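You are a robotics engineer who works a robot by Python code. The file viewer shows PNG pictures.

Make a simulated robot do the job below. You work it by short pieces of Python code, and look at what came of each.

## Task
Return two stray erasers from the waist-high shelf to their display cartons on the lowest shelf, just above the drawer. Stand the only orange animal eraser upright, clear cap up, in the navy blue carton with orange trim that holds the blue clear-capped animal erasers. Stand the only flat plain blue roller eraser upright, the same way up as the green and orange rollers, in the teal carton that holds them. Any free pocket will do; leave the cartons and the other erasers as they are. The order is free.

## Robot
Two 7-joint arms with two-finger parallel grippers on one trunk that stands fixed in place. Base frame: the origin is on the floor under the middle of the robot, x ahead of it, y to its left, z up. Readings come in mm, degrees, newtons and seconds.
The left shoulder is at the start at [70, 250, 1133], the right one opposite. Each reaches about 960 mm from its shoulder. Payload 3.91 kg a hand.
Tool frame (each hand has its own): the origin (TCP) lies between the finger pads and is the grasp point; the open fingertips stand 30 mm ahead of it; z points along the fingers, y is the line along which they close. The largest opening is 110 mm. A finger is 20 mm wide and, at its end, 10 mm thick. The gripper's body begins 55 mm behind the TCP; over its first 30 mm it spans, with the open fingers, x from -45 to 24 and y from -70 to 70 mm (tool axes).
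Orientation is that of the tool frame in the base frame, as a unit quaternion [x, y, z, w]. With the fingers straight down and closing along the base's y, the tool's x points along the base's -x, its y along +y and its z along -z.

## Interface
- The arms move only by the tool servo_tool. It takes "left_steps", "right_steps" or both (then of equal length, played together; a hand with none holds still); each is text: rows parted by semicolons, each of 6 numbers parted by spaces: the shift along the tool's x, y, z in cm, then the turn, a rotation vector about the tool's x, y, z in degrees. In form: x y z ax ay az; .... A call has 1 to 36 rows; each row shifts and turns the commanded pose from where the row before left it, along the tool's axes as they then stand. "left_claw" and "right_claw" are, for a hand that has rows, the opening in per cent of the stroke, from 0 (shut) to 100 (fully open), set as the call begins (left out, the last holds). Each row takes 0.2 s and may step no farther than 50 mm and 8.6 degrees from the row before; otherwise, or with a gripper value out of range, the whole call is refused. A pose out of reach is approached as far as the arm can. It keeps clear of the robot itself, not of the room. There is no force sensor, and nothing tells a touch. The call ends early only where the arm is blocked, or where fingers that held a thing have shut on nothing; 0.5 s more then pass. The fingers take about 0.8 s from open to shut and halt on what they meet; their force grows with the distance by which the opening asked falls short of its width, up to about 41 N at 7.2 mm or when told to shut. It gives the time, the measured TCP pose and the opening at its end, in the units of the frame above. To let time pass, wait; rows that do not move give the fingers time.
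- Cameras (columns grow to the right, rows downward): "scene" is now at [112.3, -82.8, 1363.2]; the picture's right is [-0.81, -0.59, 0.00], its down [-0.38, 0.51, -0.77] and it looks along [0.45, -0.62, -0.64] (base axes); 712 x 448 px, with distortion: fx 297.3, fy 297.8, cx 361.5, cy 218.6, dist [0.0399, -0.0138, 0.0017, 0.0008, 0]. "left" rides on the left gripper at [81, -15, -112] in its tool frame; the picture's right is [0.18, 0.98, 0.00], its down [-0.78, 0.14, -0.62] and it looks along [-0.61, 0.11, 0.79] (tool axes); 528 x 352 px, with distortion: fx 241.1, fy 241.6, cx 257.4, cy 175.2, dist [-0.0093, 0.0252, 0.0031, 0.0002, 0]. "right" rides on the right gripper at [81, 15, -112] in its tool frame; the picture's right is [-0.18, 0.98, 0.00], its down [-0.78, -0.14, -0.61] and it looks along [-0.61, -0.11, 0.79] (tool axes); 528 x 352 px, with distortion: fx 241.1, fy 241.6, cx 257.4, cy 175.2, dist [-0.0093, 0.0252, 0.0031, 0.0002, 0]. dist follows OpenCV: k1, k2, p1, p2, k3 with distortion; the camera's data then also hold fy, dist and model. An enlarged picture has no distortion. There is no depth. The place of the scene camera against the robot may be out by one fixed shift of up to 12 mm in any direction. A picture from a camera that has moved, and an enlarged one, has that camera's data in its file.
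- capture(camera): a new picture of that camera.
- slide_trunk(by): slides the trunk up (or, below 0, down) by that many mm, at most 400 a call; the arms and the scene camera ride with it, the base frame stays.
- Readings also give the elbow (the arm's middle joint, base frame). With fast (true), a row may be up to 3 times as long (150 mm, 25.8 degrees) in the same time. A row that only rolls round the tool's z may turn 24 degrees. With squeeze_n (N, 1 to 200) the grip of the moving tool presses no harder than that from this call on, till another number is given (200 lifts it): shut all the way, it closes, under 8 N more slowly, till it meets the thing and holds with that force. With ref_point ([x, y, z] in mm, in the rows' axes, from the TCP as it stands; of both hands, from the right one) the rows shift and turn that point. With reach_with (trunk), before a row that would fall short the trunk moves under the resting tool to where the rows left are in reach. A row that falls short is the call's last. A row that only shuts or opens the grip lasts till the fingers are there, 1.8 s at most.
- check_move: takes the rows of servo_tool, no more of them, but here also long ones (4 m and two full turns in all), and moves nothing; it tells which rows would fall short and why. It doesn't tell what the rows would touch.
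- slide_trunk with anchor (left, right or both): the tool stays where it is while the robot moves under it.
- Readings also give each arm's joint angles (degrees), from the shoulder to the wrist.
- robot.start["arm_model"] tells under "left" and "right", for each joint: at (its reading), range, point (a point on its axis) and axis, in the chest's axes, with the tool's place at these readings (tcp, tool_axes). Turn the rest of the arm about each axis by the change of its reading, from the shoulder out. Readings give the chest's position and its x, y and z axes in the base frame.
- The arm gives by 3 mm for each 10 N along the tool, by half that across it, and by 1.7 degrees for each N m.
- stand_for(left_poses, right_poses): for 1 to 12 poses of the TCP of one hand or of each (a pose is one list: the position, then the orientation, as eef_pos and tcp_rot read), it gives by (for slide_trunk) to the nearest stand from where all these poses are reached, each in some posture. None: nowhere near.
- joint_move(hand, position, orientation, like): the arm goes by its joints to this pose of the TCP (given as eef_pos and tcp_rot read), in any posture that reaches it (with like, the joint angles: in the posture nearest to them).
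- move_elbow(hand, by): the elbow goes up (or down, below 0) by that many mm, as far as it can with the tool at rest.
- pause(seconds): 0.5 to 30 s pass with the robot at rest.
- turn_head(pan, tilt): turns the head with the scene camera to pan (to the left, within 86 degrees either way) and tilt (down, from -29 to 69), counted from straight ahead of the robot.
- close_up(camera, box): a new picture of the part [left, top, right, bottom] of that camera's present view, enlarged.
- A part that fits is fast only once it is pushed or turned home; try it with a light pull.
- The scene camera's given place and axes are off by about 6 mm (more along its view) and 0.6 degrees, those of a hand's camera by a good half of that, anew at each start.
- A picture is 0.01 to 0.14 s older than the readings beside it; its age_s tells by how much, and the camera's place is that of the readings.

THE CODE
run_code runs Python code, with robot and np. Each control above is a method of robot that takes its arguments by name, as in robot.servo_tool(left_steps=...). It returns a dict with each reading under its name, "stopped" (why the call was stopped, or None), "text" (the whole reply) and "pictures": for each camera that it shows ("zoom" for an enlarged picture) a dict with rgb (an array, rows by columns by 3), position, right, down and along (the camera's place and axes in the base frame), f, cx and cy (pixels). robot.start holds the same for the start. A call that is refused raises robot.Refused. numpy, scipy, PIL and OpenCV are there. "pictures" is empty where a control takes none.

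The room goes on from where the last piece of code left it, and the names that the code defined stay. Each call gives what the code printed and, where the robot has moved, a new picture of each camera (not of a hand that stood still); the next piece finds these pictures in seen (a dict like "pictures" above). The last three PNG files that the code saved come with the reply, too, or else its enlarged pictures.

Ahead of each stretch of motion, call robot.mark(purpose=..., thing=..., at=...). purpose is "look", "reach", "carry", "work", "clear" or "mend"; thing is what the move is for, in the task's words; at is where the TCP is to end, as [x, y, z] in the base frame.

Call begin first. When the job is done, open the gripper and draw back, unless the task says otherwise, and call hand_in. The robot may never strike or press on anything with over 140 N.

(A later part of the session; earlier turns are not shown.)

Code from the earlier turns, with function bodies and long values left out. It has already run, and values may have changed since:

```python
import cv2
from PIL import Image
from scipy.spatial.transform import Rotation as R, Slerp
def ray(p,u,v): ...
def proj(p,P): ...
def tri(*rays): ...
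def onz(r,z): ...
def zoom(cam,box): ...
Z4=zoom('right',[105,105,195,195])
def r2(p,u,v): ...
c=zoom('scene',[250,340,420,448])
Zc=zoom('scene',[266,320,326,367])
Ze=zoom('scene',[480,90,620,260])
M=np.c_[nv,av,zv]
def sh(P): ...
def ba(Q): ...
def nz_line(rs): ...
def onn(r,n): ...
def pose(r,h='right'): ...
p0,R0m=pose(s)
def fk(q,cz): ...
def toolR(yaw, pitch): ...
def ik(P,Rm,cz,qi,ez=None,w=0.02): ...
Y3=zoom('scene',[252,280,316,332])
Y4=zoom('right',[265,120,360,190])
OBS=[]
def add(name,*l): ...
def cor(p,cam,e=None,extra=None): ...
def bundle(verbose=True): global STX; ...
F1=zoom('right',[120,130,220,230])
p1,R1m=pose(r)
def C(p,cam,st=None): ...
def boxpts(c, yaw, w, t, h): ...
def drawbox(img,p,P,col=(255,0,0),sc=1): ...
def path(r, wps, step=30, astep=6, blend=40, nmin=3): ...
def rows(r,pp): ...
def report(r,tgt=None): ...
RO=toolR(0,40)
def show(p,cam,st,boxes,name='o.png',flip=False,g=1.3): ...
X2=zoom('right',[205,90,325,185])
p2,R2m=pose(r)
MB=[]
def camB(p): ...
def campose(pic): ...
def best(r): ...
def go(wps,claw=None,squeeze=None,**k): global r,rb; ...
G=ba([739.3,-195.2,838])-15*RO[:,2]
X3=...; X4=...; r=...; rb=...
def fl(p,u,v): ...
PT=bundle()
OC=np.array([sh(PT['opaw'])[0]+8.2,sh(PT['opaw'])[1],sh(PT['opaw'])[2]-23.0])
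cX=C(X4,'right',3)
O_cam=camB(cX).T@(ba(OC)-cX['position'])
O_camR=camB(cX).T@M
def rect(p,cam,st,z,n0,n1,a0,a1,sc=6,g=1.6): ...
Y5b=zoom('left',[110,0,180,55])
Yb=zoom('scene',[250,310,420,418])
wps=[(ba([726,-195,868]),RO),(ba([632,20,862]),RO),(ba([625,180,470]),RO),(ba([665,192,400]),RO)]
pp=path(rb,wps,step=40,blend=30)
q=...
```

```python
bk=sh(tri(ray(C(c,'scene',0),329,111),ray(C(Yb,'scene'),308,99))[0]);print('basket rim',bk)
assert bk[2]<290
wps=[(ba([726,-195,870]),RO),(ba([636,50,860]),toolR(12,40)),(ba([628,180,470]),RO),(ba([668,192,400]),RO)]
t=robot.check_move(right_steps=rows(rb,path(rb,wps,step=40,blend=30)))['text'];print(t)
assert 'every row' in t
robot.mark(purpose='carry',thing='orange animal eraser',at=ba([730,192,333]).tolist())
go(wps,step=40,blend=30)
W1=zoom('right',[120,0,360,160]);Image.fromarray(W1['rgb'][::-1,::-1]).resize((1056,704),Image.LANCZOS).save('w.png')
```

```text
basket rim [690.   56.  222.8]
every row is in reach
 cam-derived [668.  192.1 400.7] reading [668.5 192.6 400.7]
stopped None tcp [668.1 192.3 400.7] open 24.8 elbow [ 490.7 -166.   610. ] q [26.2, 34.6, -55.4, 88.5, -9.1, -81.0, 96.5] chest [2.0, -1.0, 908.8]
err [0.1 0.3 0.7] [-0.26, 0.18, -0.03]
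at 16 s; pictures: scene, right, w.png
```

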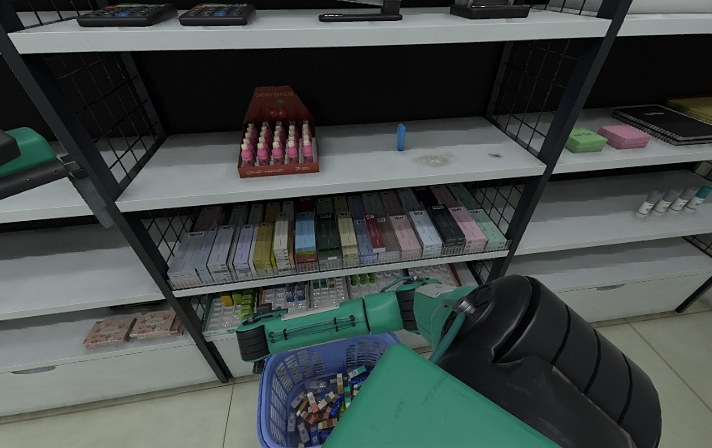

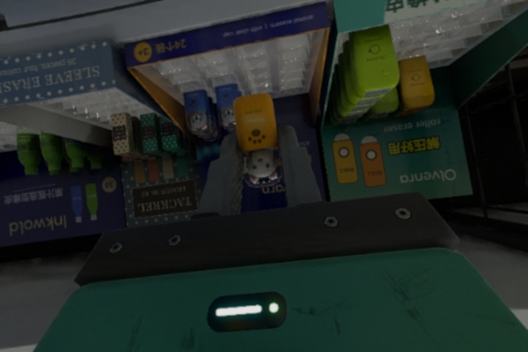

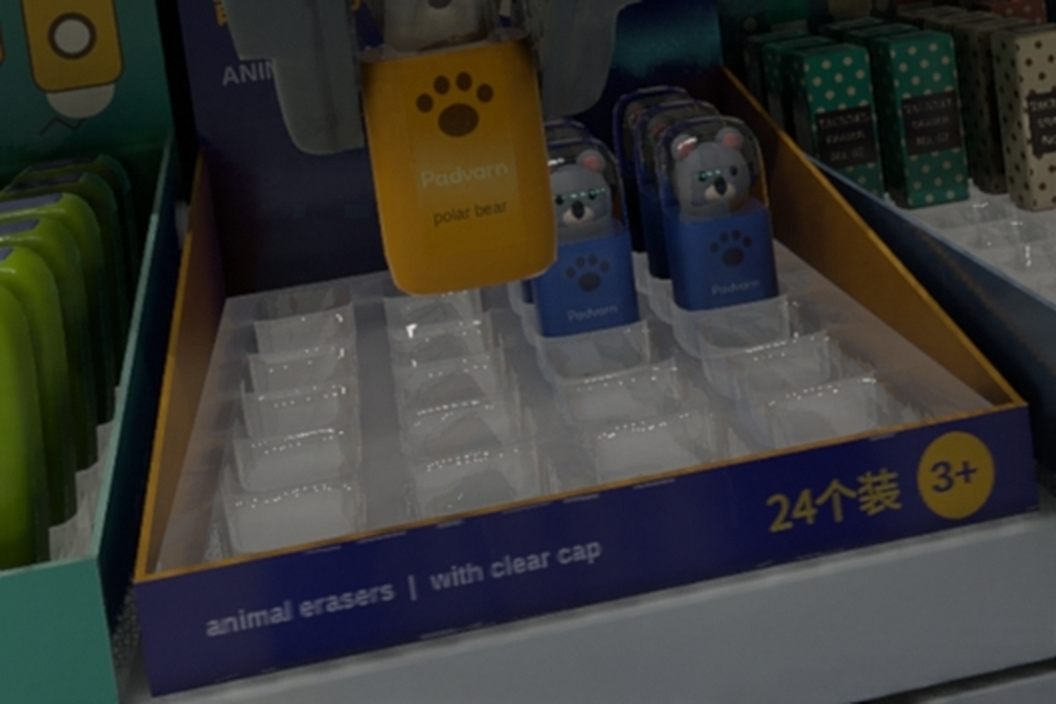

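```python
add('nFL',('right',5,W1,*fl(W1,134,582)));add('nFR',('right',5,W1,*fl(W1,1028,403)))
add('kAn',('right',5,W1,*fl(W1,577,209)),('scene',1,Y3,399,135),('scene',0,Zc,377,125))
uv=proj(C(Y5b,'left',9),ba([860-471/6,260-635/6,297]))[0]
add('kAp',('right',5,W1,*fl(W1,590,280)),('scene',1,Y3,406,168),('scene',0,Zc,380,155),('left',9,Y5b,*uv))
add('kBn',('right',5,W1,*fl(W1,720,185)),('scene',1,Y3,496,124),('scene',0,Zc,470,114))
add('kBp',('right',5,W1,*fl(W1,734,255)),('scene',1,Y3,501,156),('scene',0,Zc,472,144))
add('tFR',('right',5,W1,*fl(W1,98,558)))
PT=bundle()
W2=zoom('right',[200,15,335,105]);W3=zoom('right',[185,70,335,190]);W4=zoom('scene',[380,115,424,158])
W5=zoom('right',[335,0,528,125])
Image.fromarray(rect(W2,'right',5,297,690,810,130,260,sc=8,g=2)).save('a0.png')
def inhand(p,st,oc=None,oR=None):
    q=C(p,'right',st);return sh(q['position']+camB(q)@(O_cam if oc is None else oc)), np.degrees(R.from_matrix(M.T@camB(q)@(O_camR if oR is None else oR)).as_rotvec())
print(inhand(W3,5))
show(W3,'right',5,[boxpts(inhand(W3,5)[0],0,24,16,54)],'a1.png',True,1.6)
show(W4,'scene',5,[boxpts([824.5,-190.6,800],90,28,13,63)],'a2.png')
```

```text
scene [2.17, -9.7, 4.84, 0.26, -0.02, 0.22]
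right [-2.06, -1.07, -1.39, 0.04, -0.01, 0.05]
left [-1.42, 1.71, 0.35, -0.15, -0.24, -0.29]
btop [ 823.2 -190.5  862.7] [0.5 1.2 0.4]
f1 [ 571.3 -151.9  838.5] [1.  0.6]
f2 [ 584.8 -138.5  838.6] [0.6 0.3]
f3 [493.3 -73.5 838.5] [0.9]
f4 [506.8 -60.  838.5] [1.]
gtop [722.4 285.5 350.1] [0.5 1.3 0.1 1.1 1.1 1.4]
kAn [777.6 156.1 327.9] [0.3 0.6 0.7]
kAp [774.3 156.4 311.6] [0.7 0.8 1.5 0.2]
kBn [776.4 120.2 328.1] [0.7 0.4 0.2]
kBp [773.2 120.6 311.9] [0.8 1.2 1.7]
nFL [704.  252.1 303.4] [0.8 1.8 1.  0.4 0.5 1.7 0.4]
nFR [702.5  94.3 304.2] [2.5 2.7 0.6 2.9 0.3]
onose [ 732.7 -195.3  839.9] [0.2 1.4 1.8 1.1 0.2 0.3]
opaw [ 730.6 -195.4  823.5] [0.1 1.  1.6 0.6 0.8 0.5]
tFL [704.6 413.8 307.2] [0.1 0.8 0.6 1. ]
tFR [702.1 256.6 309.3] [1.1 1.4 6.  1.  0.7]
uLb [ 691.9  412.1 1053.2] [0.5 0.4]
uLt [ 693.4  413.1 1077.6] [0.2 0.2]
wL [692.5 413.1 797.8] [0.1 0.1]
(array([678.2, 192.2, 354.9]), array([-0.2,  0.1, -0. ]))
at 16 s; pictures: a0.png, a1.png, a2.png
```

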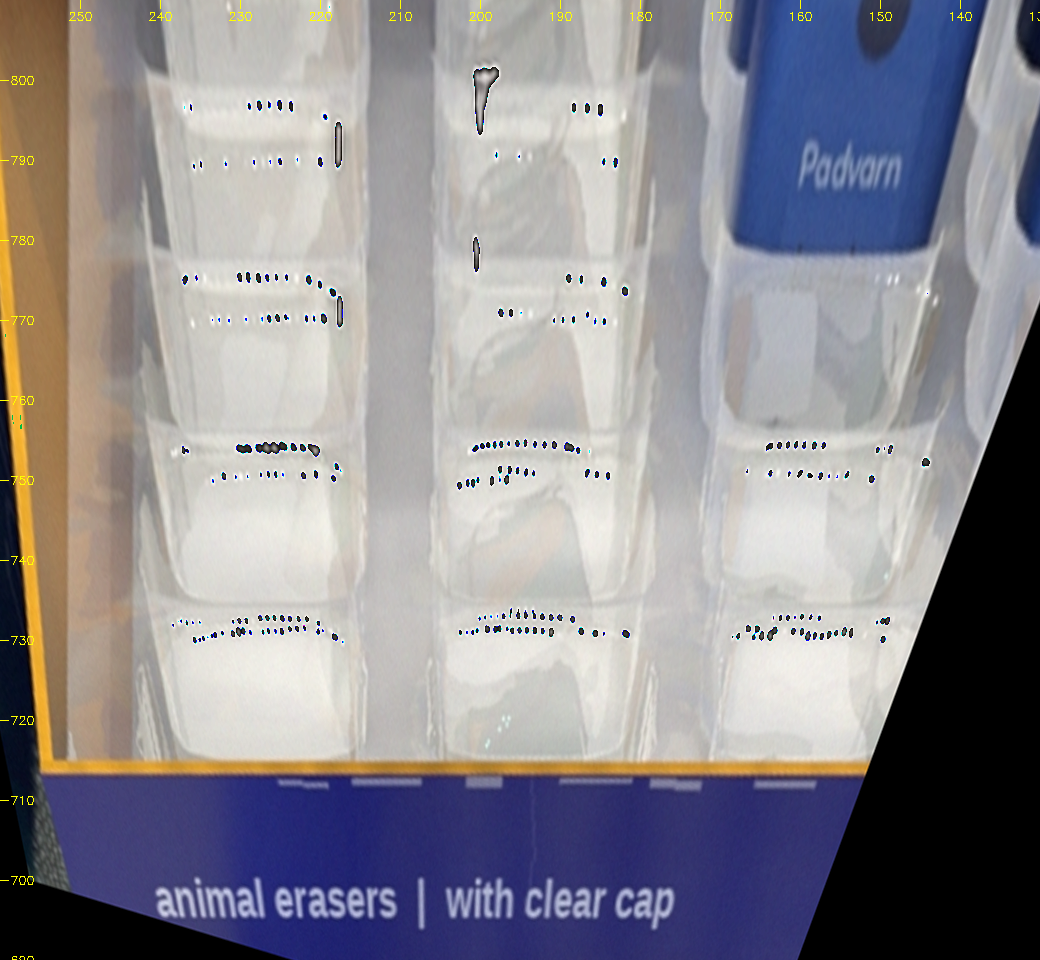

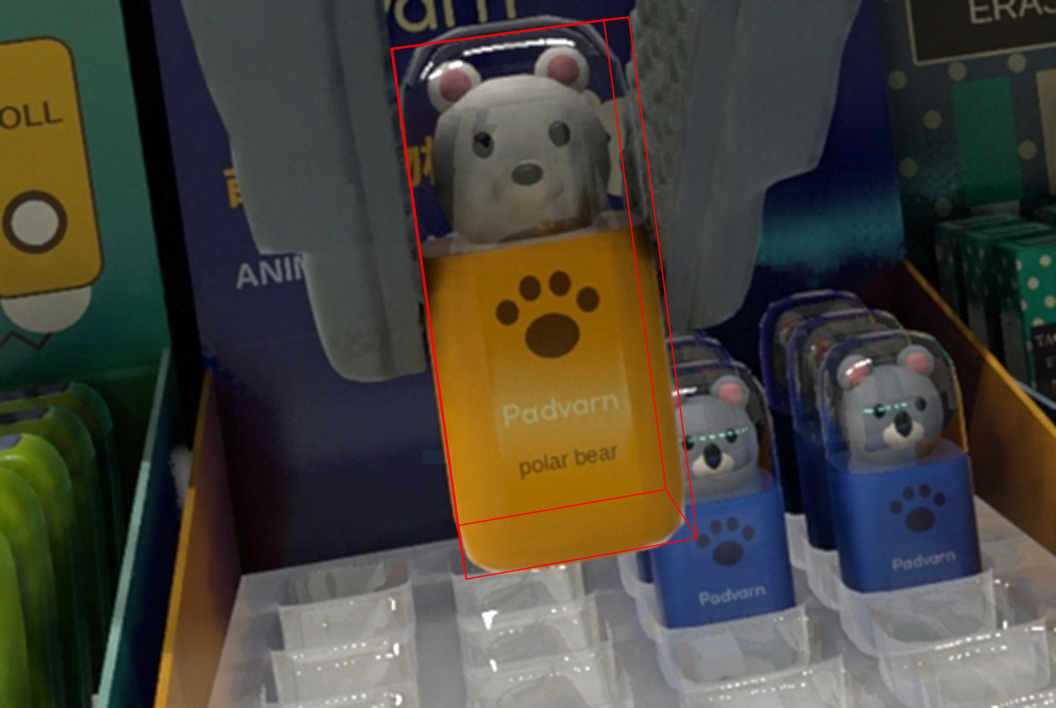

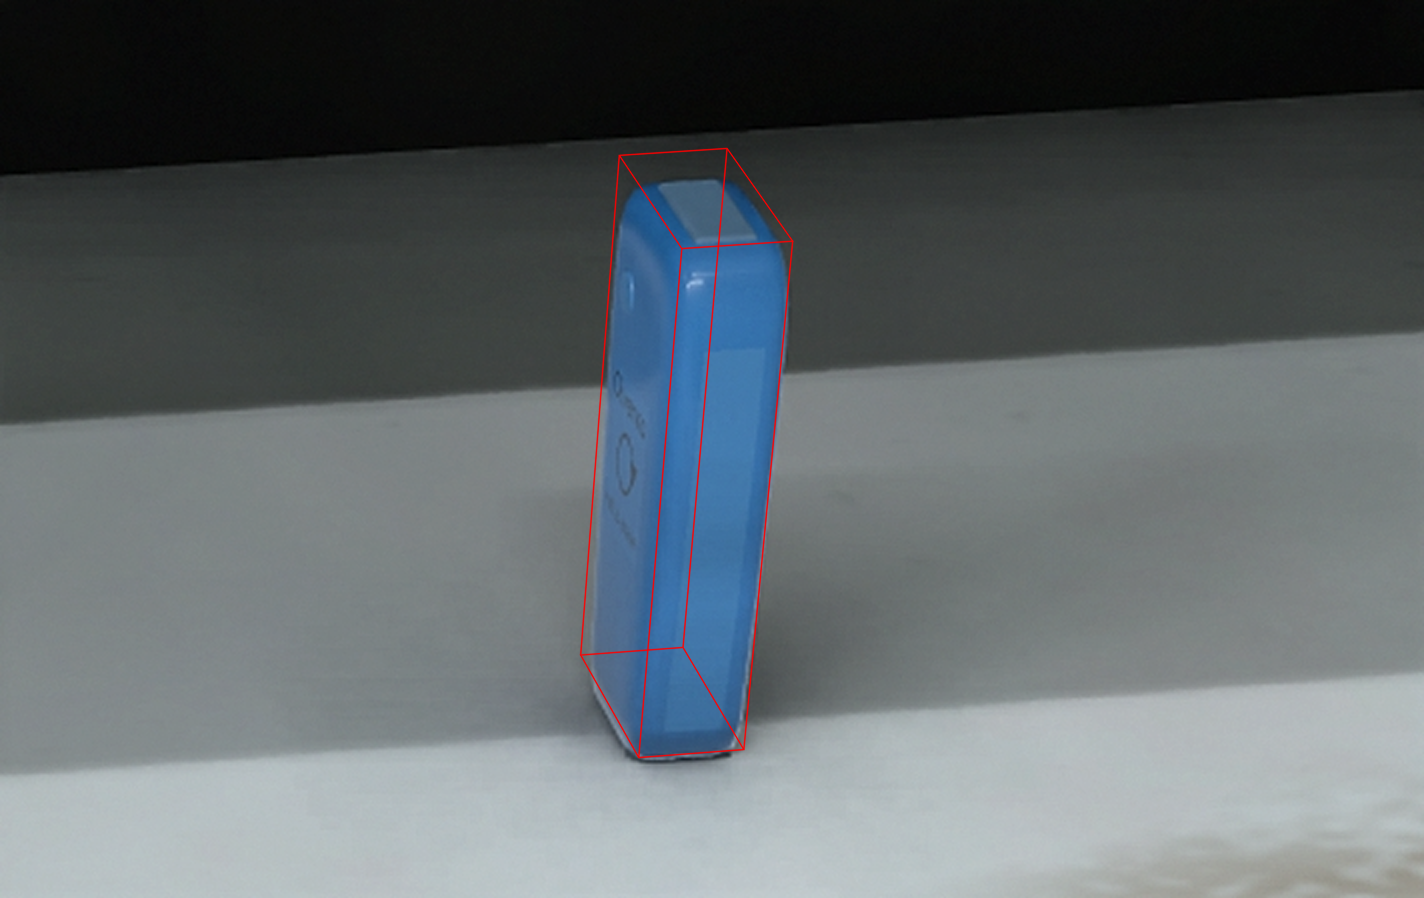

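```python
OBS[:]=[o for o in OBS if not(o[0]=='tFR' and o[1]=='right' and o[2]==1)]
off=sh(campose(W3)[0])-inhand(W3,None)[0];print(off)
go([(ba(np.array([734,192.5,324])+off),RO),(ba(np.array([740.3,192.5,305])+off),RO)],step=18,blend=10)
V1=zoom('right',[190,65,325,155]);V2=zoom('right',[60,20,400,200]);V3=zoom('scene',[255,285,313,330])
print(inhand(V1,None))
show(V1,'right',6,[boxpts([740.3,192.5,299.5],0,27,19,0.01)],'a0.png',True,1.8)
show(V2,'right',6,[],'a1.png',True,1.8)
show(V3,'scene',6,[],'a2.png')
```

```text
[-10.2  -0.1  45.8]
 cam-derived [730.6 192.4 349.4] reading [729.9 192.5 349.8]
stopped None tcp [730.4 192.4 349.5] open 23.9 elbow [ 491.6 -143.7  612.2] q [29.2, 31.9, -55.7, 72.0, -9.3, -68.1, 97.6] chest [2.2, -1.0, 908.5]
err [ 0.3  0.  -1.3] [0.19, -0.03, -0.16]
(array([741. , 192.8, 303.7]), array([ 0.3, -0.2, -0.1]))
at 19 s; pictures: scene, right, a0.png, a1.png, a2.png
```

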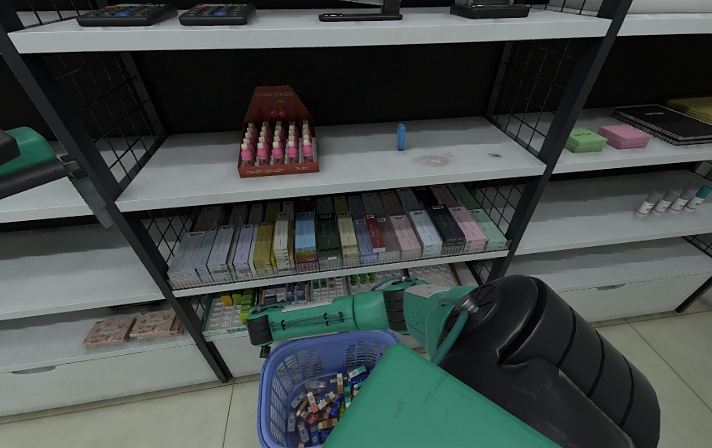

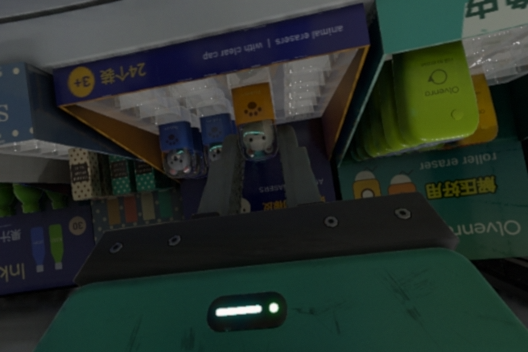

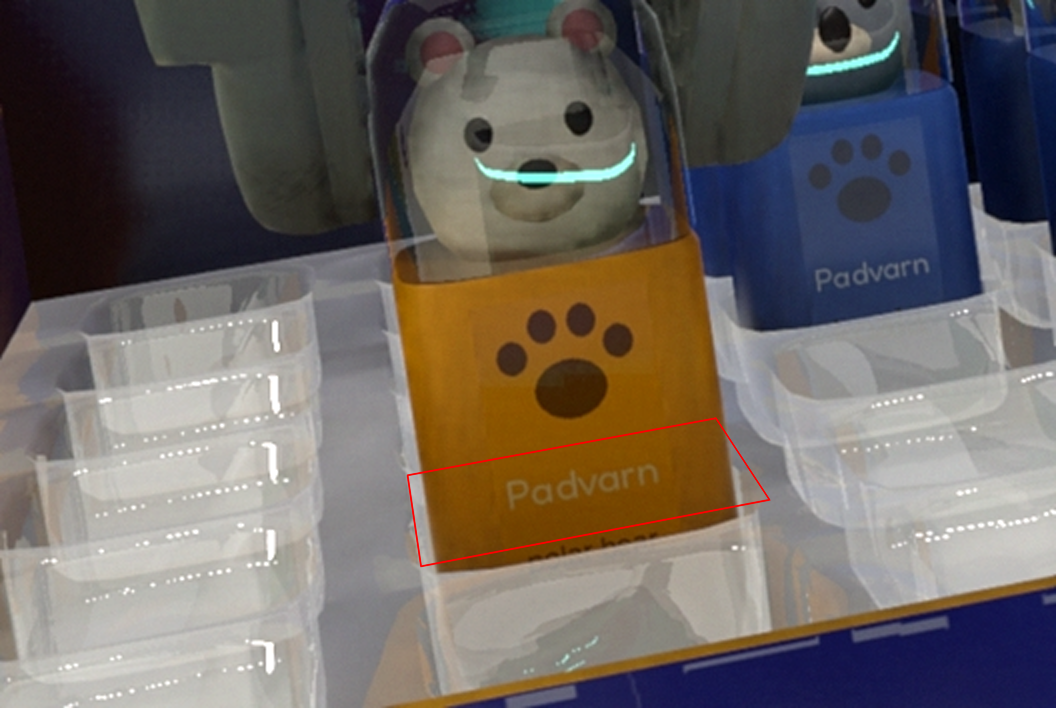

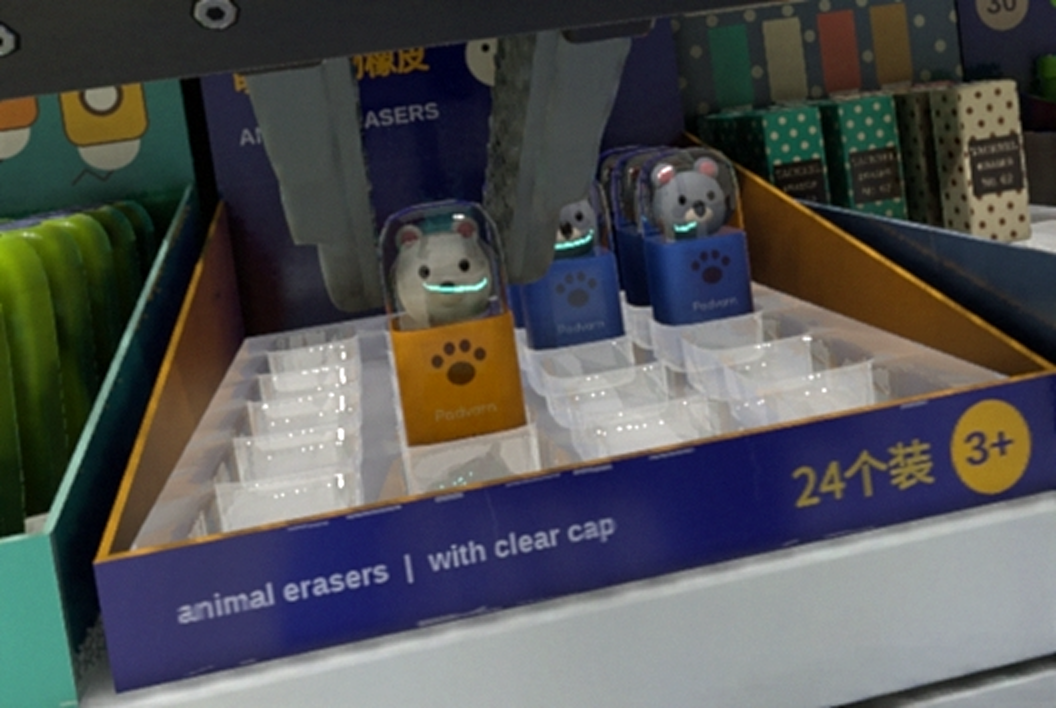

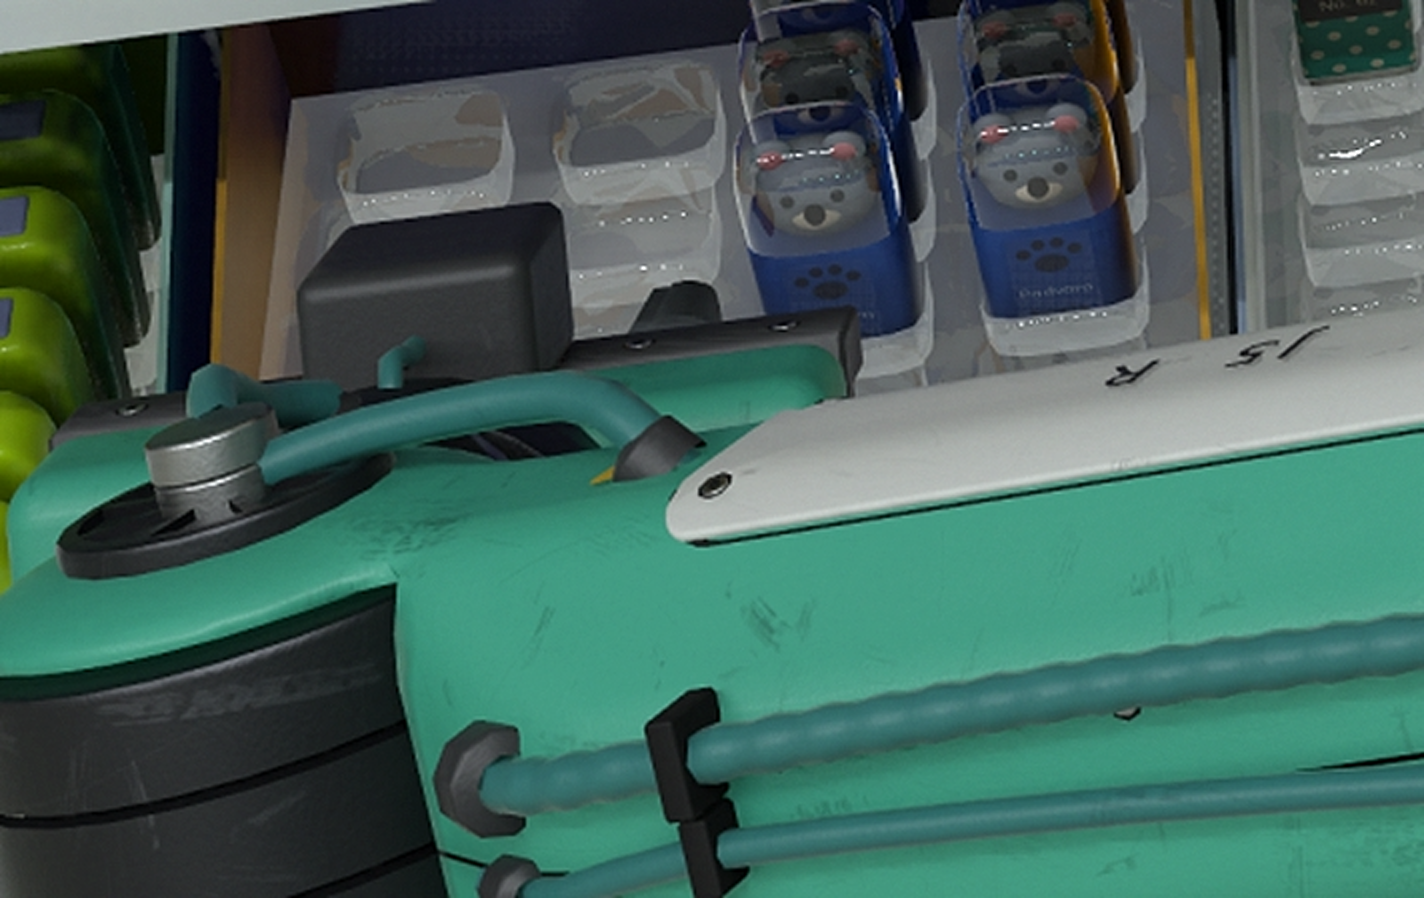

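```python
print(r['text'])
add('kAp',('right',6,V1,*fl(V1,864,199)));add('kAn',('right',6,V1,*fl(V1,833,28)));add('nFL',('right',6,V2,*fl(V2,95,563)));add('kBp',('right',6,V2,*fl(V2,711,274)));add('kBn',('right',6,V2,*fl(V2,691,213)))
PT=bundle(False)
for k in('kAp','kAn','kBp','nFL'):print(k,sh(PT[k]))
q=C(V1,'right',6)
for n in (729,731.5,734): print(n,'paw',sh(onn(ray(q,*fl(V1,571,388)),n)),'nose',sh(onn(ray(q,*fl(V1,537,173)),n+2.1)),'toes',np.linalg.norm(onn(ray(q,*fl(V1,511,359)),n)-onn(ray(q,*fl(V1,618,340)),n)))
q3=C(X4,'right',3);print('ref toes',np.linalg.norm(onn(ray(q3,*fl(X4,507,313)),730.6)-onn(ray(q3,*fl(X4,588,299)),730.6)))
V4=zoom('left',[120,5,180,60]);show(V4,'left',9,[],'a0.png')
```

```text
t: 18.8
left_eef_pos: [574.2, -78.4, 913.7]
left_tcp_rot: [-0.001, 1.0, 0.0, -0.001]
left_opening: 110.0
left_joint angles: [94.5, 1.5, -65.1, 76.8, 88.6, -115.3, 76.1]
left_elbow: [468.8, 242.1, 948.7]
right_eef_pos: [653.6, -377.7, 349.8]
right_tcp_rot: [0.347, 0.837, -0.16, 0.391]
right_opening: 23.9
right_joint angles: [29.2, 31.9, -55.7, 72.0, -9.3, -68.1, 97.6]
right_elbow: [247.6, -448.4, 612.2]
right joints allow a turn about the tool's z of: [120.0, -320.0]
trunk travel left (down, up): [-343.0, 597.0]
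chest position: [2.2, -1.0, 908.5]
chest axes: [[1.0, 0.0, -0.0041], [0.0, 1.0, 0.0013], [0.0041, -0.0013, 1.0]]
head pan, tilt: [-54.0, 39.3]
kAp [775.  156.3 310.2]
kAn [777.9 156.2 327.3]
kBp [774.  120.7 310.6]
nFL [704.5 252.3 302.2]
729 paw [729.  192.8 312. ] nose [731.1 192.8 327.9] toes 8.1342362425867
731.5 paw [731.5 192.6 311.1] nose [733.6 192.6 327.3] toes 8.281755694541438
734 paw [734.  192.3 310.3] nose [736.1 192.4 326.8] toes 8.429275146496176
ref toes 8.314599906615195
at 19 s; pictures: a0.png
```

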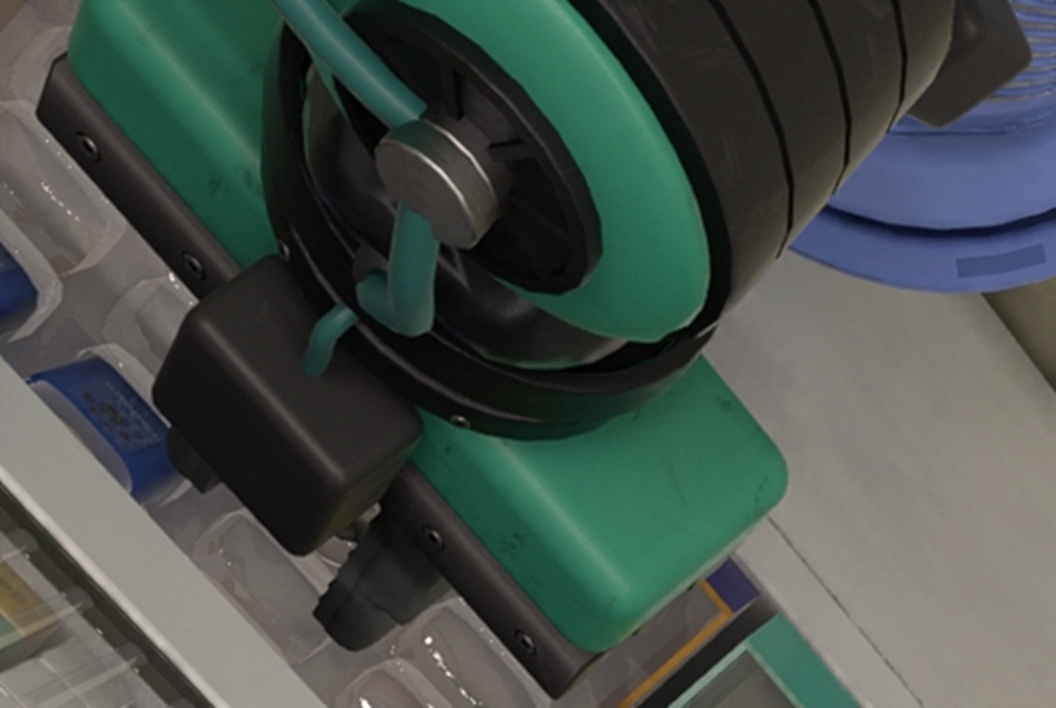

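```python
qA=np.array(r['right_joint angles'])
robot.mark(purpose='clear',thing='orange animal eraser',at=ba([655,192,425]).tolist())
pp=path(rb,[(ba([655,192,425]),RO)],step=30)
r=robot.servo_tool(right_steps='0 0 0 0 0 0; 0 0 0 0 0 0; '+rows(rb,pp),right_claw=52);rb=best(r);report(rb,pp[-1])
q=qA
for P,Q in pp: q,e=ik(P,Q,908,q)
print('pred',q)
U1=zoom('right',[130,0,370,130]);show(U1,'right',7,[],'a0.png',True,1.6)
U2=zoom('scene',[440,10,640,200]);show(U2,'scene',7,[],'a1.png')
U3=zoom('right',[325,0,500,110])
```

```text
cam-derived [656.  191.2 424.7] reading [654.6 192.5 424.7]
stopped None tcp [655.6 191.6 424.7] open 57.2 elbow [ 493.4 -174.   613.1] q [26.1, 35.9, -55.0, 93.9, -8.5, -85.1, 95.9] chest [3.8, -0.9, 907.6]
err [ 0.6 -0.4 -0.3] [0.2, 0.05, -0.2]
pred [ 26.2  35.7 -55.3  93.1  -8.4 -84.6  95.9]
at 21 s; pictures: scene, right, a0.png, a1.png
```

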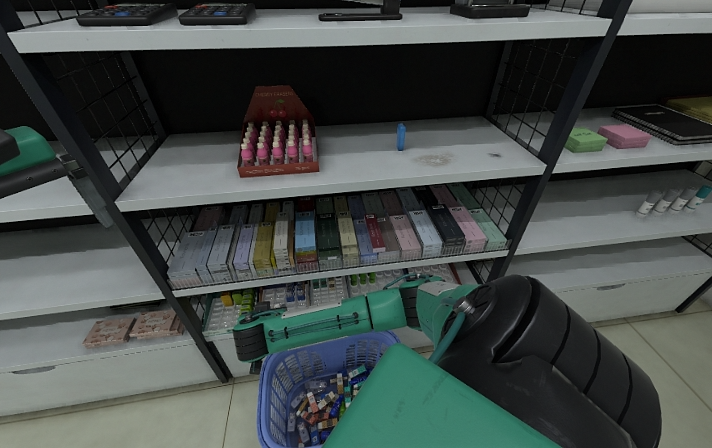

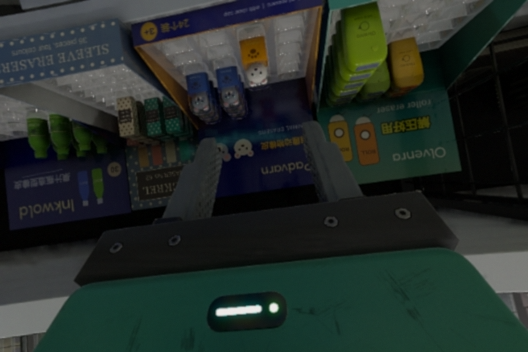

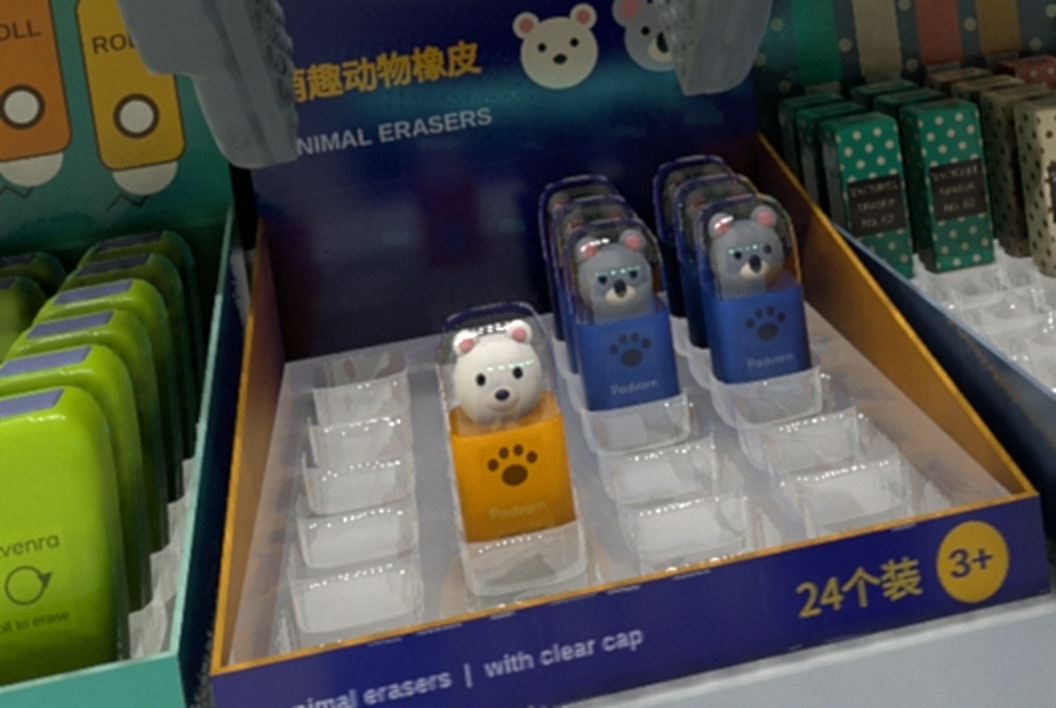

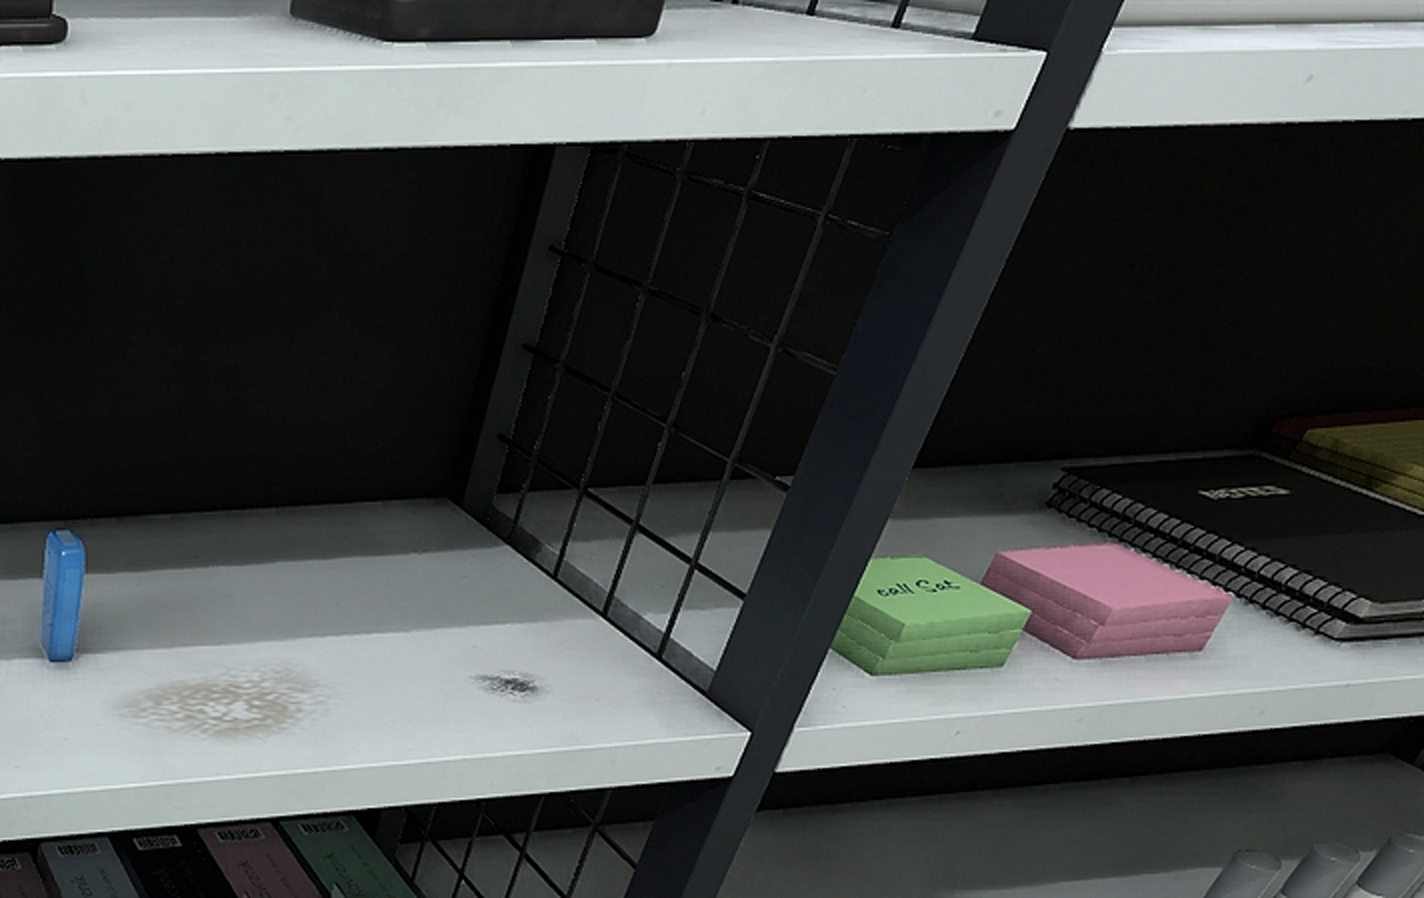

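```python
def h2(u,v): return (u-.5)/2,(v-.5)/2
qs=C(U2,'scene')
print('waist R corner',sh(onz(ray(qs,*h2(750,733)),799)),'upper bot',sh(onn(ray(qs,*h2(1013,130)),690)),sh(onn(ray(qs,*h2(0,159)),690)), sh(tri(ray(qs,*h2(1013,130)),ray(C(Ze,'scene',0),363,166))[0]))
def segbox(A,B,lo,hi):
    P=A+np.linspace(0,1,40)[:,None]*(B-A);return np.linalg.norm(np.maximum(0,np.maximum(lo-P,P-hi)),axis=1).min()
BOX=dict(up=([688,-490,1050],[1010,415,1078]),waist=([688,-490,773],[1010,415,800]),gel=([688,-490,470],[1010,415,560]),postR=([686,-510,0],[730,-485,1600]),postL=([686,413,0],[730,438,1600]))
def sim(pp,q,op,obj=None):
    for P,Q in pp:
        q,e=ik(P,Q,908,q);J=sh(fk(q,908)[2])
        d={k:int(min(segbox(J[3],J[5],*map(np.array,b_))-57,segbox(J[1],J[3],*map(np.array,b_))-70)) for k,b_ in BOX.items()}
        T=lambda t:sh(P+Q@np.array(t,float))
        segs=[(T([x,y*(op/2+w),30]),T([x,y*(op/2+w*2),-55])) for x in(-10,10) for y in(-1,1) for w in(0,10)]+[(T([x,-75,-55]),T([x,75,-55])) for x in(24,-45)]
        hd=min(min(segbox(*s_,*map(np.array,b_)) for s_ in segs) for b_ in BOX.values());cd=min(segbox(T([88,15,-122]),T([88,15,-122]),*map(np.array,b_))-24 for b_ in BOX.values())
        od=min(segbox(*s_,*map(np.array,obj)) for s_ in segs) if obj else 0
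        k=min(d,key=d.get);print(sh(P).round(),q.round(),round(e,1),'el',J[3].round(),k,d[k],'hand',int(hd),'cam',int(cd),'obj',int(od))
    return q
BL=([810,-197,800],[838,-184,863])
RB=toolR(90,36)
wps=[(ba([630,175,490]),RO),(ba([640,20,850]),toolR(20,38)),(ba([740,-190,866]),toolR(45,36)),(ba([800,-228,858]),toolR(74,36)),(ba([824,-200,849]),RB)]
pp=path(rb,wps,step=40,blend=30)
sim(pp,np.array(r['right_joint angles']),57,BL)
```

```text
waist R corner [ 685.8 -500.9  799. ] upper bot [ 690.  -505.  1052.2] [ 690.  -114.1 1052.8] [ 691.9 -507.  1051.9]
[651. 189. 437.] [ 26.  36. -55.  96.  -8. -86.  96.] 0.0 el [ 495. -177.  616.] gel 125 hand 39 cam 164 obj 452
[641. 182. 461.] [ 26.  38. -54. 100.  -7. -90.  95.] 0.0 el [ 499. -186.  621.] gel 128 hand 26 cam 172 obj 436
[632. 171. 497.] [ 26.  41. -53. 107.  -5. -94.  93.] 0.0 el [ 507. -200.  632.] gel 124 hand 26 cam 182 obj 411
[631. 156. 534.] [ 26.  45. -51. 114.  -3. -96.  91.] 0.0 el [ 517. -219.  648.] gel 122 hand 25 cam 183 obj 380
[632. 140. 570.] [ 27.  49. -49. 119.   1. -97.  89.] 0.0 el [ 527. -239.  668.] waist 121 hand 23 cam 183 obj 348
[633. 125. 607.] [ 27.  53. -47. 124.   5. -98.  86.] 0.0 el [ 536. -257.  690.] waist 103 hand 39 cam 189 obj 320
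[634. 109. 644.] [ 28.  57. -44. 129.   9. -98.  85.] 0.0 el [ 544. -276.  714.] waist 86 hand 64 cam 200 obj 293
[635.  93. 680.] [ 29.  62. -41. 133.  15. -98.  83.] 0.0 el [ 549. -295.  740.] waist 72 hand 58 cam 195 obj 271
[636.  77. 717.] [ 30.  67. -37. 136.  21. -97.  81.] 0.0 el [ 553. -315.  770.] waist 65 hand 49 cam 183 obj 252
[637.  62. 753.] [ 32.  72. -33. 139.  28. -95.  80.] 0.0 el [ 552. -335.  803.] waist 65 hand 31 cam 176 obj 238
[638.  46. 790.] [ 33.  78. -29. 141.  36. -92.  78.] 0.0 el [ 547. -358.  840.] waist 76 hand 10 cam 173 obj 225
[640.  30. 826.] [ 35.  85. -25. 141.  44. -88.  77.] 0.0 el [ 535. -382.  883.] waist 104 hand 17 cam 174 obj 214
[647.   6. 849.] [ 38.  98. -29. 141.  51. -74.  76.] 0.0 el [ 496. -420.  956.] postR 130 hand 24 cam 169 obj 196
[663. -29. 854.] [ 43. 111. -40. 139.  55. -56.  72.] 0.0 el [ 437. -451. 1014.] up 122 hand 27 cam 152 obj 162
[680. -65. 856.] [ 46. 120. -48. 136.  60. -41.  63.] 0.0 el [ 389. -467. 1045.] up 102 hand 30 cam 133 obj 131
[ 698. -101.  859.] [ 46. 126. -53. 131.  70. -28.  48.] 0.0 el [ 355. -470. 1071.] up 82 hand 33 cam 113 obj 94
[ 715. -137.  862.] [ 53. 127. -60. 125.  90. -25.  20.] 0.0 el [ 336. -485. 1052.] up 62 hand 36 cam 94 obj 59
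[ 732. -172.  865.] [ 65. 125. -68. 119. 107. -31.  -4.] 0.0 el [ 328. -503. 1005.] up 43 hand 38 cam 76 obj 30
[ 746. -193.  865.] [ 73. 123. -72. 113. 116. -38. -20.] 0.0 el [ 332. -508.  973.] up 28 hand 39 cam 60 obj 14
[ 759. -202.  863.] [ 78. 121. -75. 107. 123. -44. -32.] 0.0 el [ 346. -507.  951.] up 20 hand 37 cam 46 obj 3
[ 771. -210.  862.] [ 82. 118. -77. 101. 128. -51. -42.] 0.0 el [ 363. -503.  937.] up 19 hand 36 cam 38 obj 0
[ 784. -218.  860.] [ 84. 115. -78.  95. 132. -57. -50.] 0.0 el [ 381. -497.  927.] up 21 hand 34 cam 36 obj 4
[ 796. -224.  858.] [ 86. 112. -79.  89. 135. -64. -58.] 0.0 el [ 400. -488.  922.] up 22 hand 32 cam 34 obj 7
[ 806. -221.  856.] [ 87. 108. -79.  83. 137. -70. -64.] 0.0 el [ 422. -477.  918.] up 25 hand 29 cam 32 obj 2
[ 815. -210.  852.] [ 87. 105. -80.  79. 139. -75. -69.] 0.0 el [ 445. -463.  916.] up 28 hand 26 cam 28 obj 7
[ 821. -203.  850.] [ 87. 102. -80.  75. 140. -78. -72.] 0.0 el [ 461. -453.  915.] up 31 hand 24 cam 26 obj 11
[ 824. -200.  849.] [ 87. 101. -80.  74. 140. -80. -73.] 0.0 el [ 468. -447.  915.] up 32 hand 23 cam 25 obj 14
at 21 s; pictures: none, as the robot has not moved
```

```python
BOX['postR']=([686,-525,0],[730,-498,1600])
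def pol(d,yaw,z,c=(824,-190.5)): return (ba([c[0]-d*np.cos(np.radians(yaw)),c[1]-d*np.sin(np.radians(yaw)),z]),toolR(yaw,36))
wA=[(ba([628,178,480]),RO),(ba([622,45,860]),toolR(8,38)),(ba([755,-212,864]),toolR(38,36))]
pp=path(rb,wA,step=42,blend=30)
q=sim(pp,np.array(r['right_joint angles']),70,BL)
print(robot.check_move(right_steps=rows(rb,pp))['text'])
fake=dict(right_eef_pos=pp[-1][0],right_tcp_rot=R.from_matrix(pp[-1][1]).as_quat())
sim(path(fake,[pol(35,64,855),pol(9.7,90,849)],step=25,astep=6,blend=30),q,70,BL)
```

```text
[649. 189. 437.] [ 26.  36. -55.  96.  -8. -86.  96.] 0.0 el [ 495. -177.  615.] gel 127 hand 39 cam 165 obj 452
[638. 182. 461.] [ 26.  38. -54. 101.  -7. -90.  95.] 0.0 el [ 499. -186.  620.] gel 128 hand 28 cam 176 obj 437
[628. 171. 500.] [ 26.  41. -53. 108.  -6. -95.  93.] 0.0 el [ 506. -200.  631.] gel 124 hand 30 cam 185 obj 411
[627. 157. 539.] [ 26.  44. -51. 114.  -3. -98.  91.] 0.0 el [ 517. -214.  646.] gel 121 hand 30 cam 187 obj 381
[626. 143. 579.] [  27.   47.  -49.  120.    0. -101.   89.] 0.0 el [ 527. -228.  662.] gel 121 hand 31 cam 190 obj 352
[626. 130. 618.] [  29.   50.  -47.  125.    4. -104.   87.] 0.0 el [ 536. -239.  680.] waist 108 hand 53 cam 199 obj 327
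[625. 116. 658.] [  30.   53.  -44.  129.    8. -106.   85.] 0.0 el [ 545. -250.  698.] waist 92 hand 83 cam 214 obj 305
[625. 102. 698.] [  32.   56.  -40.  133.   13. -109.   83.] 0.0 el [ 553. -258.  716.] waist 76 hand 72 cam 200 obj 287
[624.  88. 737.] [  35.   58.  -37.  136.   18. -111.   81.] 0.0 el [ 560. -266.  735.] waist 63 hand 55 cam 192 obj 275
[623.  74. 777.] [  37.   60.  -32.  139.   24. -113.   79.] 0.0 el [ 567. -272.  754.] waist 52 hand 31 cam 191 obj 265
[623.  60. 816.] [  42.   64.  -30.  140.   31. -115.   78.] 0.0 el [ 574. -281.  781.] waist 43 hand 30 cam 193 obj 253
[625.  43. 850.] [  44.   67.  -25.  141.   38. -115.   75.] 0.0 el [ 574. -296.  803.] waist 43 hand 45 cam 197 obj 238
[639.  12. 861.] [ 38.  82. -20. 141.  47. -99.  77.] 0.0 el [ 543. -371.  871.] waist 91 hand 40 cam 185 obj 205
[659. -26. 861.] [   7.   65.   22.  140.   43. -103.   52.] 0.0 el [ 511. -360.  748.] waist 108 hand 34 cam 165 obj 165
[678. -63. 862.] [   0.   57.   37.  138.   46. -101.   37.] 0.0 el [ 480. -360.  703.] up 111 hand 35 cam 145 obj 125
[ 697. -100.  862.] [ -3.  53.  47. 134.  51. -98.  24.] 0.0 el [ 458. -358.  677.] up 91 hand 36 cam 124 obj 86
[ 716. -137.  863.] [ -4.  50.  54. 128.  56. -97.  12.] 0.0 el [ 446. -357.  664.] up 71 hand 36 cam 103 obj 50
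[ 736. -175.  863.] [ -5.  49.  60. 122.  61. -96.   1.] 0.0 el [ 441. -358.  660.] up 51 hand 37 cam 83 obj 24
[ 749. -200.  864.] [ -5.  49.  63. 117.  65. -96.  -6.] 0.0 el [ 441. -359.  662.] up 40 hand 38 cam 70 obj 20
[ 755. -212.  864.] [ -5.  50.  65. 115.  66. -97.  -9.] 0.0 el [ 442. -360.  663.] up 34 hand 38 cam 64 obj 25
every row is in reach
[ 759. -213.  863.] [ -4.  50.  64. 113.  68. -96. -11.] 0.0 el [ 444. -360.  665.] up 31 hand 37 cam 59 obj 23
[ 767. -214.  862.] [ -4.  51.  64. 110.  71. -96. -15.] 0.0 el [ 448. -361.  670.] up 25 hand 36 cam 50 obj 21
[ 779. -216.  860.] [ -3.  52.  63. 105.  75. -97. -21.] 0.0 el [ 456. -361.  677.] up 21 hand 34 cam 39 obj 19
[ 791. -219.  858.] [ -2.  54.  62. 100.  79. -98. -27.] 0.0 el [ 464. -362.  687.] up 23 hand 32 cam 34 obj 16
[ 802. -220.  856.] [ -0.  56.  60.  94.  83. -99. -33.] 0.0 el [ 473. -363.  698.] up 25 hand 30 cam 32 obj 16
[ 809. -219.  854.] [   1.   58.   58.   90.   86. -100.  -39.] 0.0 el [ 482. -364.  709.] waist 20 hand 28 cam 30 obj 17
[ 814. -215.  853.] [   3.   59.   55.   86.   90. -102.  -44.] 0.0 el [ 490. -364.  720.] waist 13 hand 27 cam 29 obj 17
[ 817. -210.  852.] [   4.   61.   52.   82.   93. -103.  -48.] 0.0 el [ 498. -364.  731.] waist 8 hand 25 cam 28 obj 17
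[ 821. -205.  850.] [   6.   63.   48.   78.   97. -105.  -53.] 0.0 el [ 506. -363.  744.] waist 4 hand 24 cam 26 obj 18
[ 823. -202.  849.] [   8.   65.   45.   75.   99. -107.  -57.] 0.0 el [ 511. -363.  753.] waist 3 hand 23 cam 25 obj 20
[ 824. -200.  849.] [   9.   65.   43.   74.  100. -107.  -58.] 0.0 el [ 514. -362.  758.] waist 2 hand 23 cam 25 obj 20
at 21 s; pictures: scene
```

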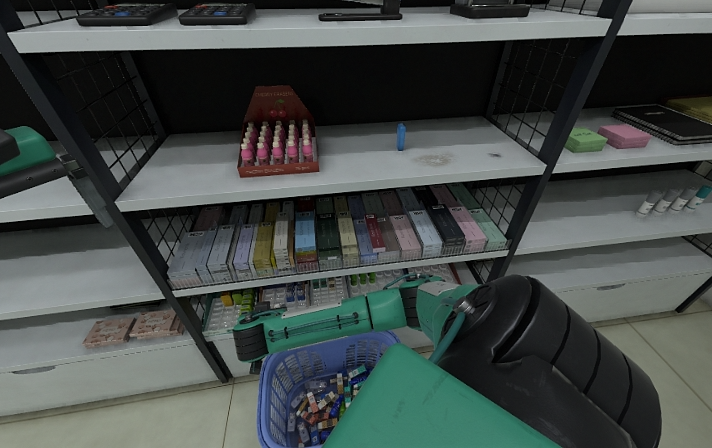

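```python
for n_,a_,yw,pt in[(625,20,20,42),(625,20,26,44),(628,30,26,40),(625,0,22,46),(628,-20,20,48),(625,40,30,42)]:
    wA=[(ba([628,178,480]),RO),(ba([n_,a_,860]),toolR(yw,pt)),(ba([752,-211,864]),toolR(37,36))]
    q=np.array(r['right_joint angles']);Qs=[];E=[]
    for P,Q in path(rb,wA,step=20,blend=30):
        q,e=ik(P,Q,908,q);Qs.append(q);E.append(sh(fk(q,908)[2][3]))
    Qs=np.array(Qs);print(n_,a_,yw,pt,'end',q.round(),E[-1].round(),'max',Qs.max(0).round(),'min',Qs.min(0).round(),np.max(E,0).round())
```

```text
625 20 20 42 end [ 64. 127. -69. 116. 106. -29.  -3.] [ 319. -503. 1014.] max [ 64. 129. -20. 142. 106. -25.  96.] min [  26.   36.  -69.   94.   -8. -100.   -3.] [ 555. -175. 1068.]
625 20 26 44 end [ 65. 127. -69. 116. 105. -30.  -2.] [ 319. -503. 1011.] max [ 65. 128. -22. 141. 105. -27.  96.] min [ 26.  36. -69.  94.  -8. -97.  -2.] [ 553. -175. 1058.]
628 30 26 40 end [ 63. 127. -68. 116. 107. -29.  -3.] [ 319. -501. 1019.] max [ 63. 129. -24. 141. 107. -23.  96.] min [ 26.  36. -68.  94.  -8. -97.  -3.] [ 554. -175. 1074.]
625 0 22 46 end [ 65. 126. -69. 116. 105. -30.  -2.] [ 320. -504. 1007.] max [ 65. 128. -22. 141. 105. -28.  96.] min [ 26.  36. -69.  94.  -8. -98.  -2.] [ 551. -175. 1055.]
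628 -20 20 48 end [ 66. 126. -70. 116. 104. -31.  -2.] [ 320. -505. 1004.] max [ 66. 127. -23. 141. 104. -29.  96.] min [ 26.  36. -70.  94.  -8. -98.  -2.] [ 549. -175. 1053.]
625 40 30 42 end [ 64. 127. -69. 116. 106. -29.  -3.] [ 319. -503. 1014.] max [ 64. 128. -23. 140. 106. -26.  96.] min [ 26.  36. -69.  94.  -8. -96.  -3.] [ 556. -175. 1061.]
at 21 s; pictures: none, as the robot has not moved
```

```python
wA=[(ba([626,178,480]),RO),(ba([620,5,862]),toolR(22,44)),(ba([752,-211,864]),toolR(37,36))]
t=robot.check_move(right_steps=rows(rb,path(rb,wA,step=42,blend=30)))['text'];print(t)
assert 'every row' in t
robot.mark(purpose='reach',thing='blue roller eraser',at=ba([824,-200,849]).tolist())
go(wA,claw=64,step=42,blend=30)
T1=zoom('right',[170,85,300,190]);show(T1,'right',8,[boxpts([824,-190.5,800],90,28,13,62.5)],'a0.png',True,1.6)
```

```text
every row is in reach
 cam-derived [ 752.7 -209.3  866.8] reading [ 752.  -208.6  866.9]
stopped None tcp [ 752.5 -209.1  866.8] open 70.4 elbow [ 316.9 -500.1 1019.9] q [62.0, 127.4, -67.0, 116.0, 107.3, -28.9, -3.0] chest [2.0, -1.0, 907.1]
err [0.5 1.9 2.8] [-0.12, 0.03, 0.18]
at 26 s; pictures: scene, right, a0.png
```

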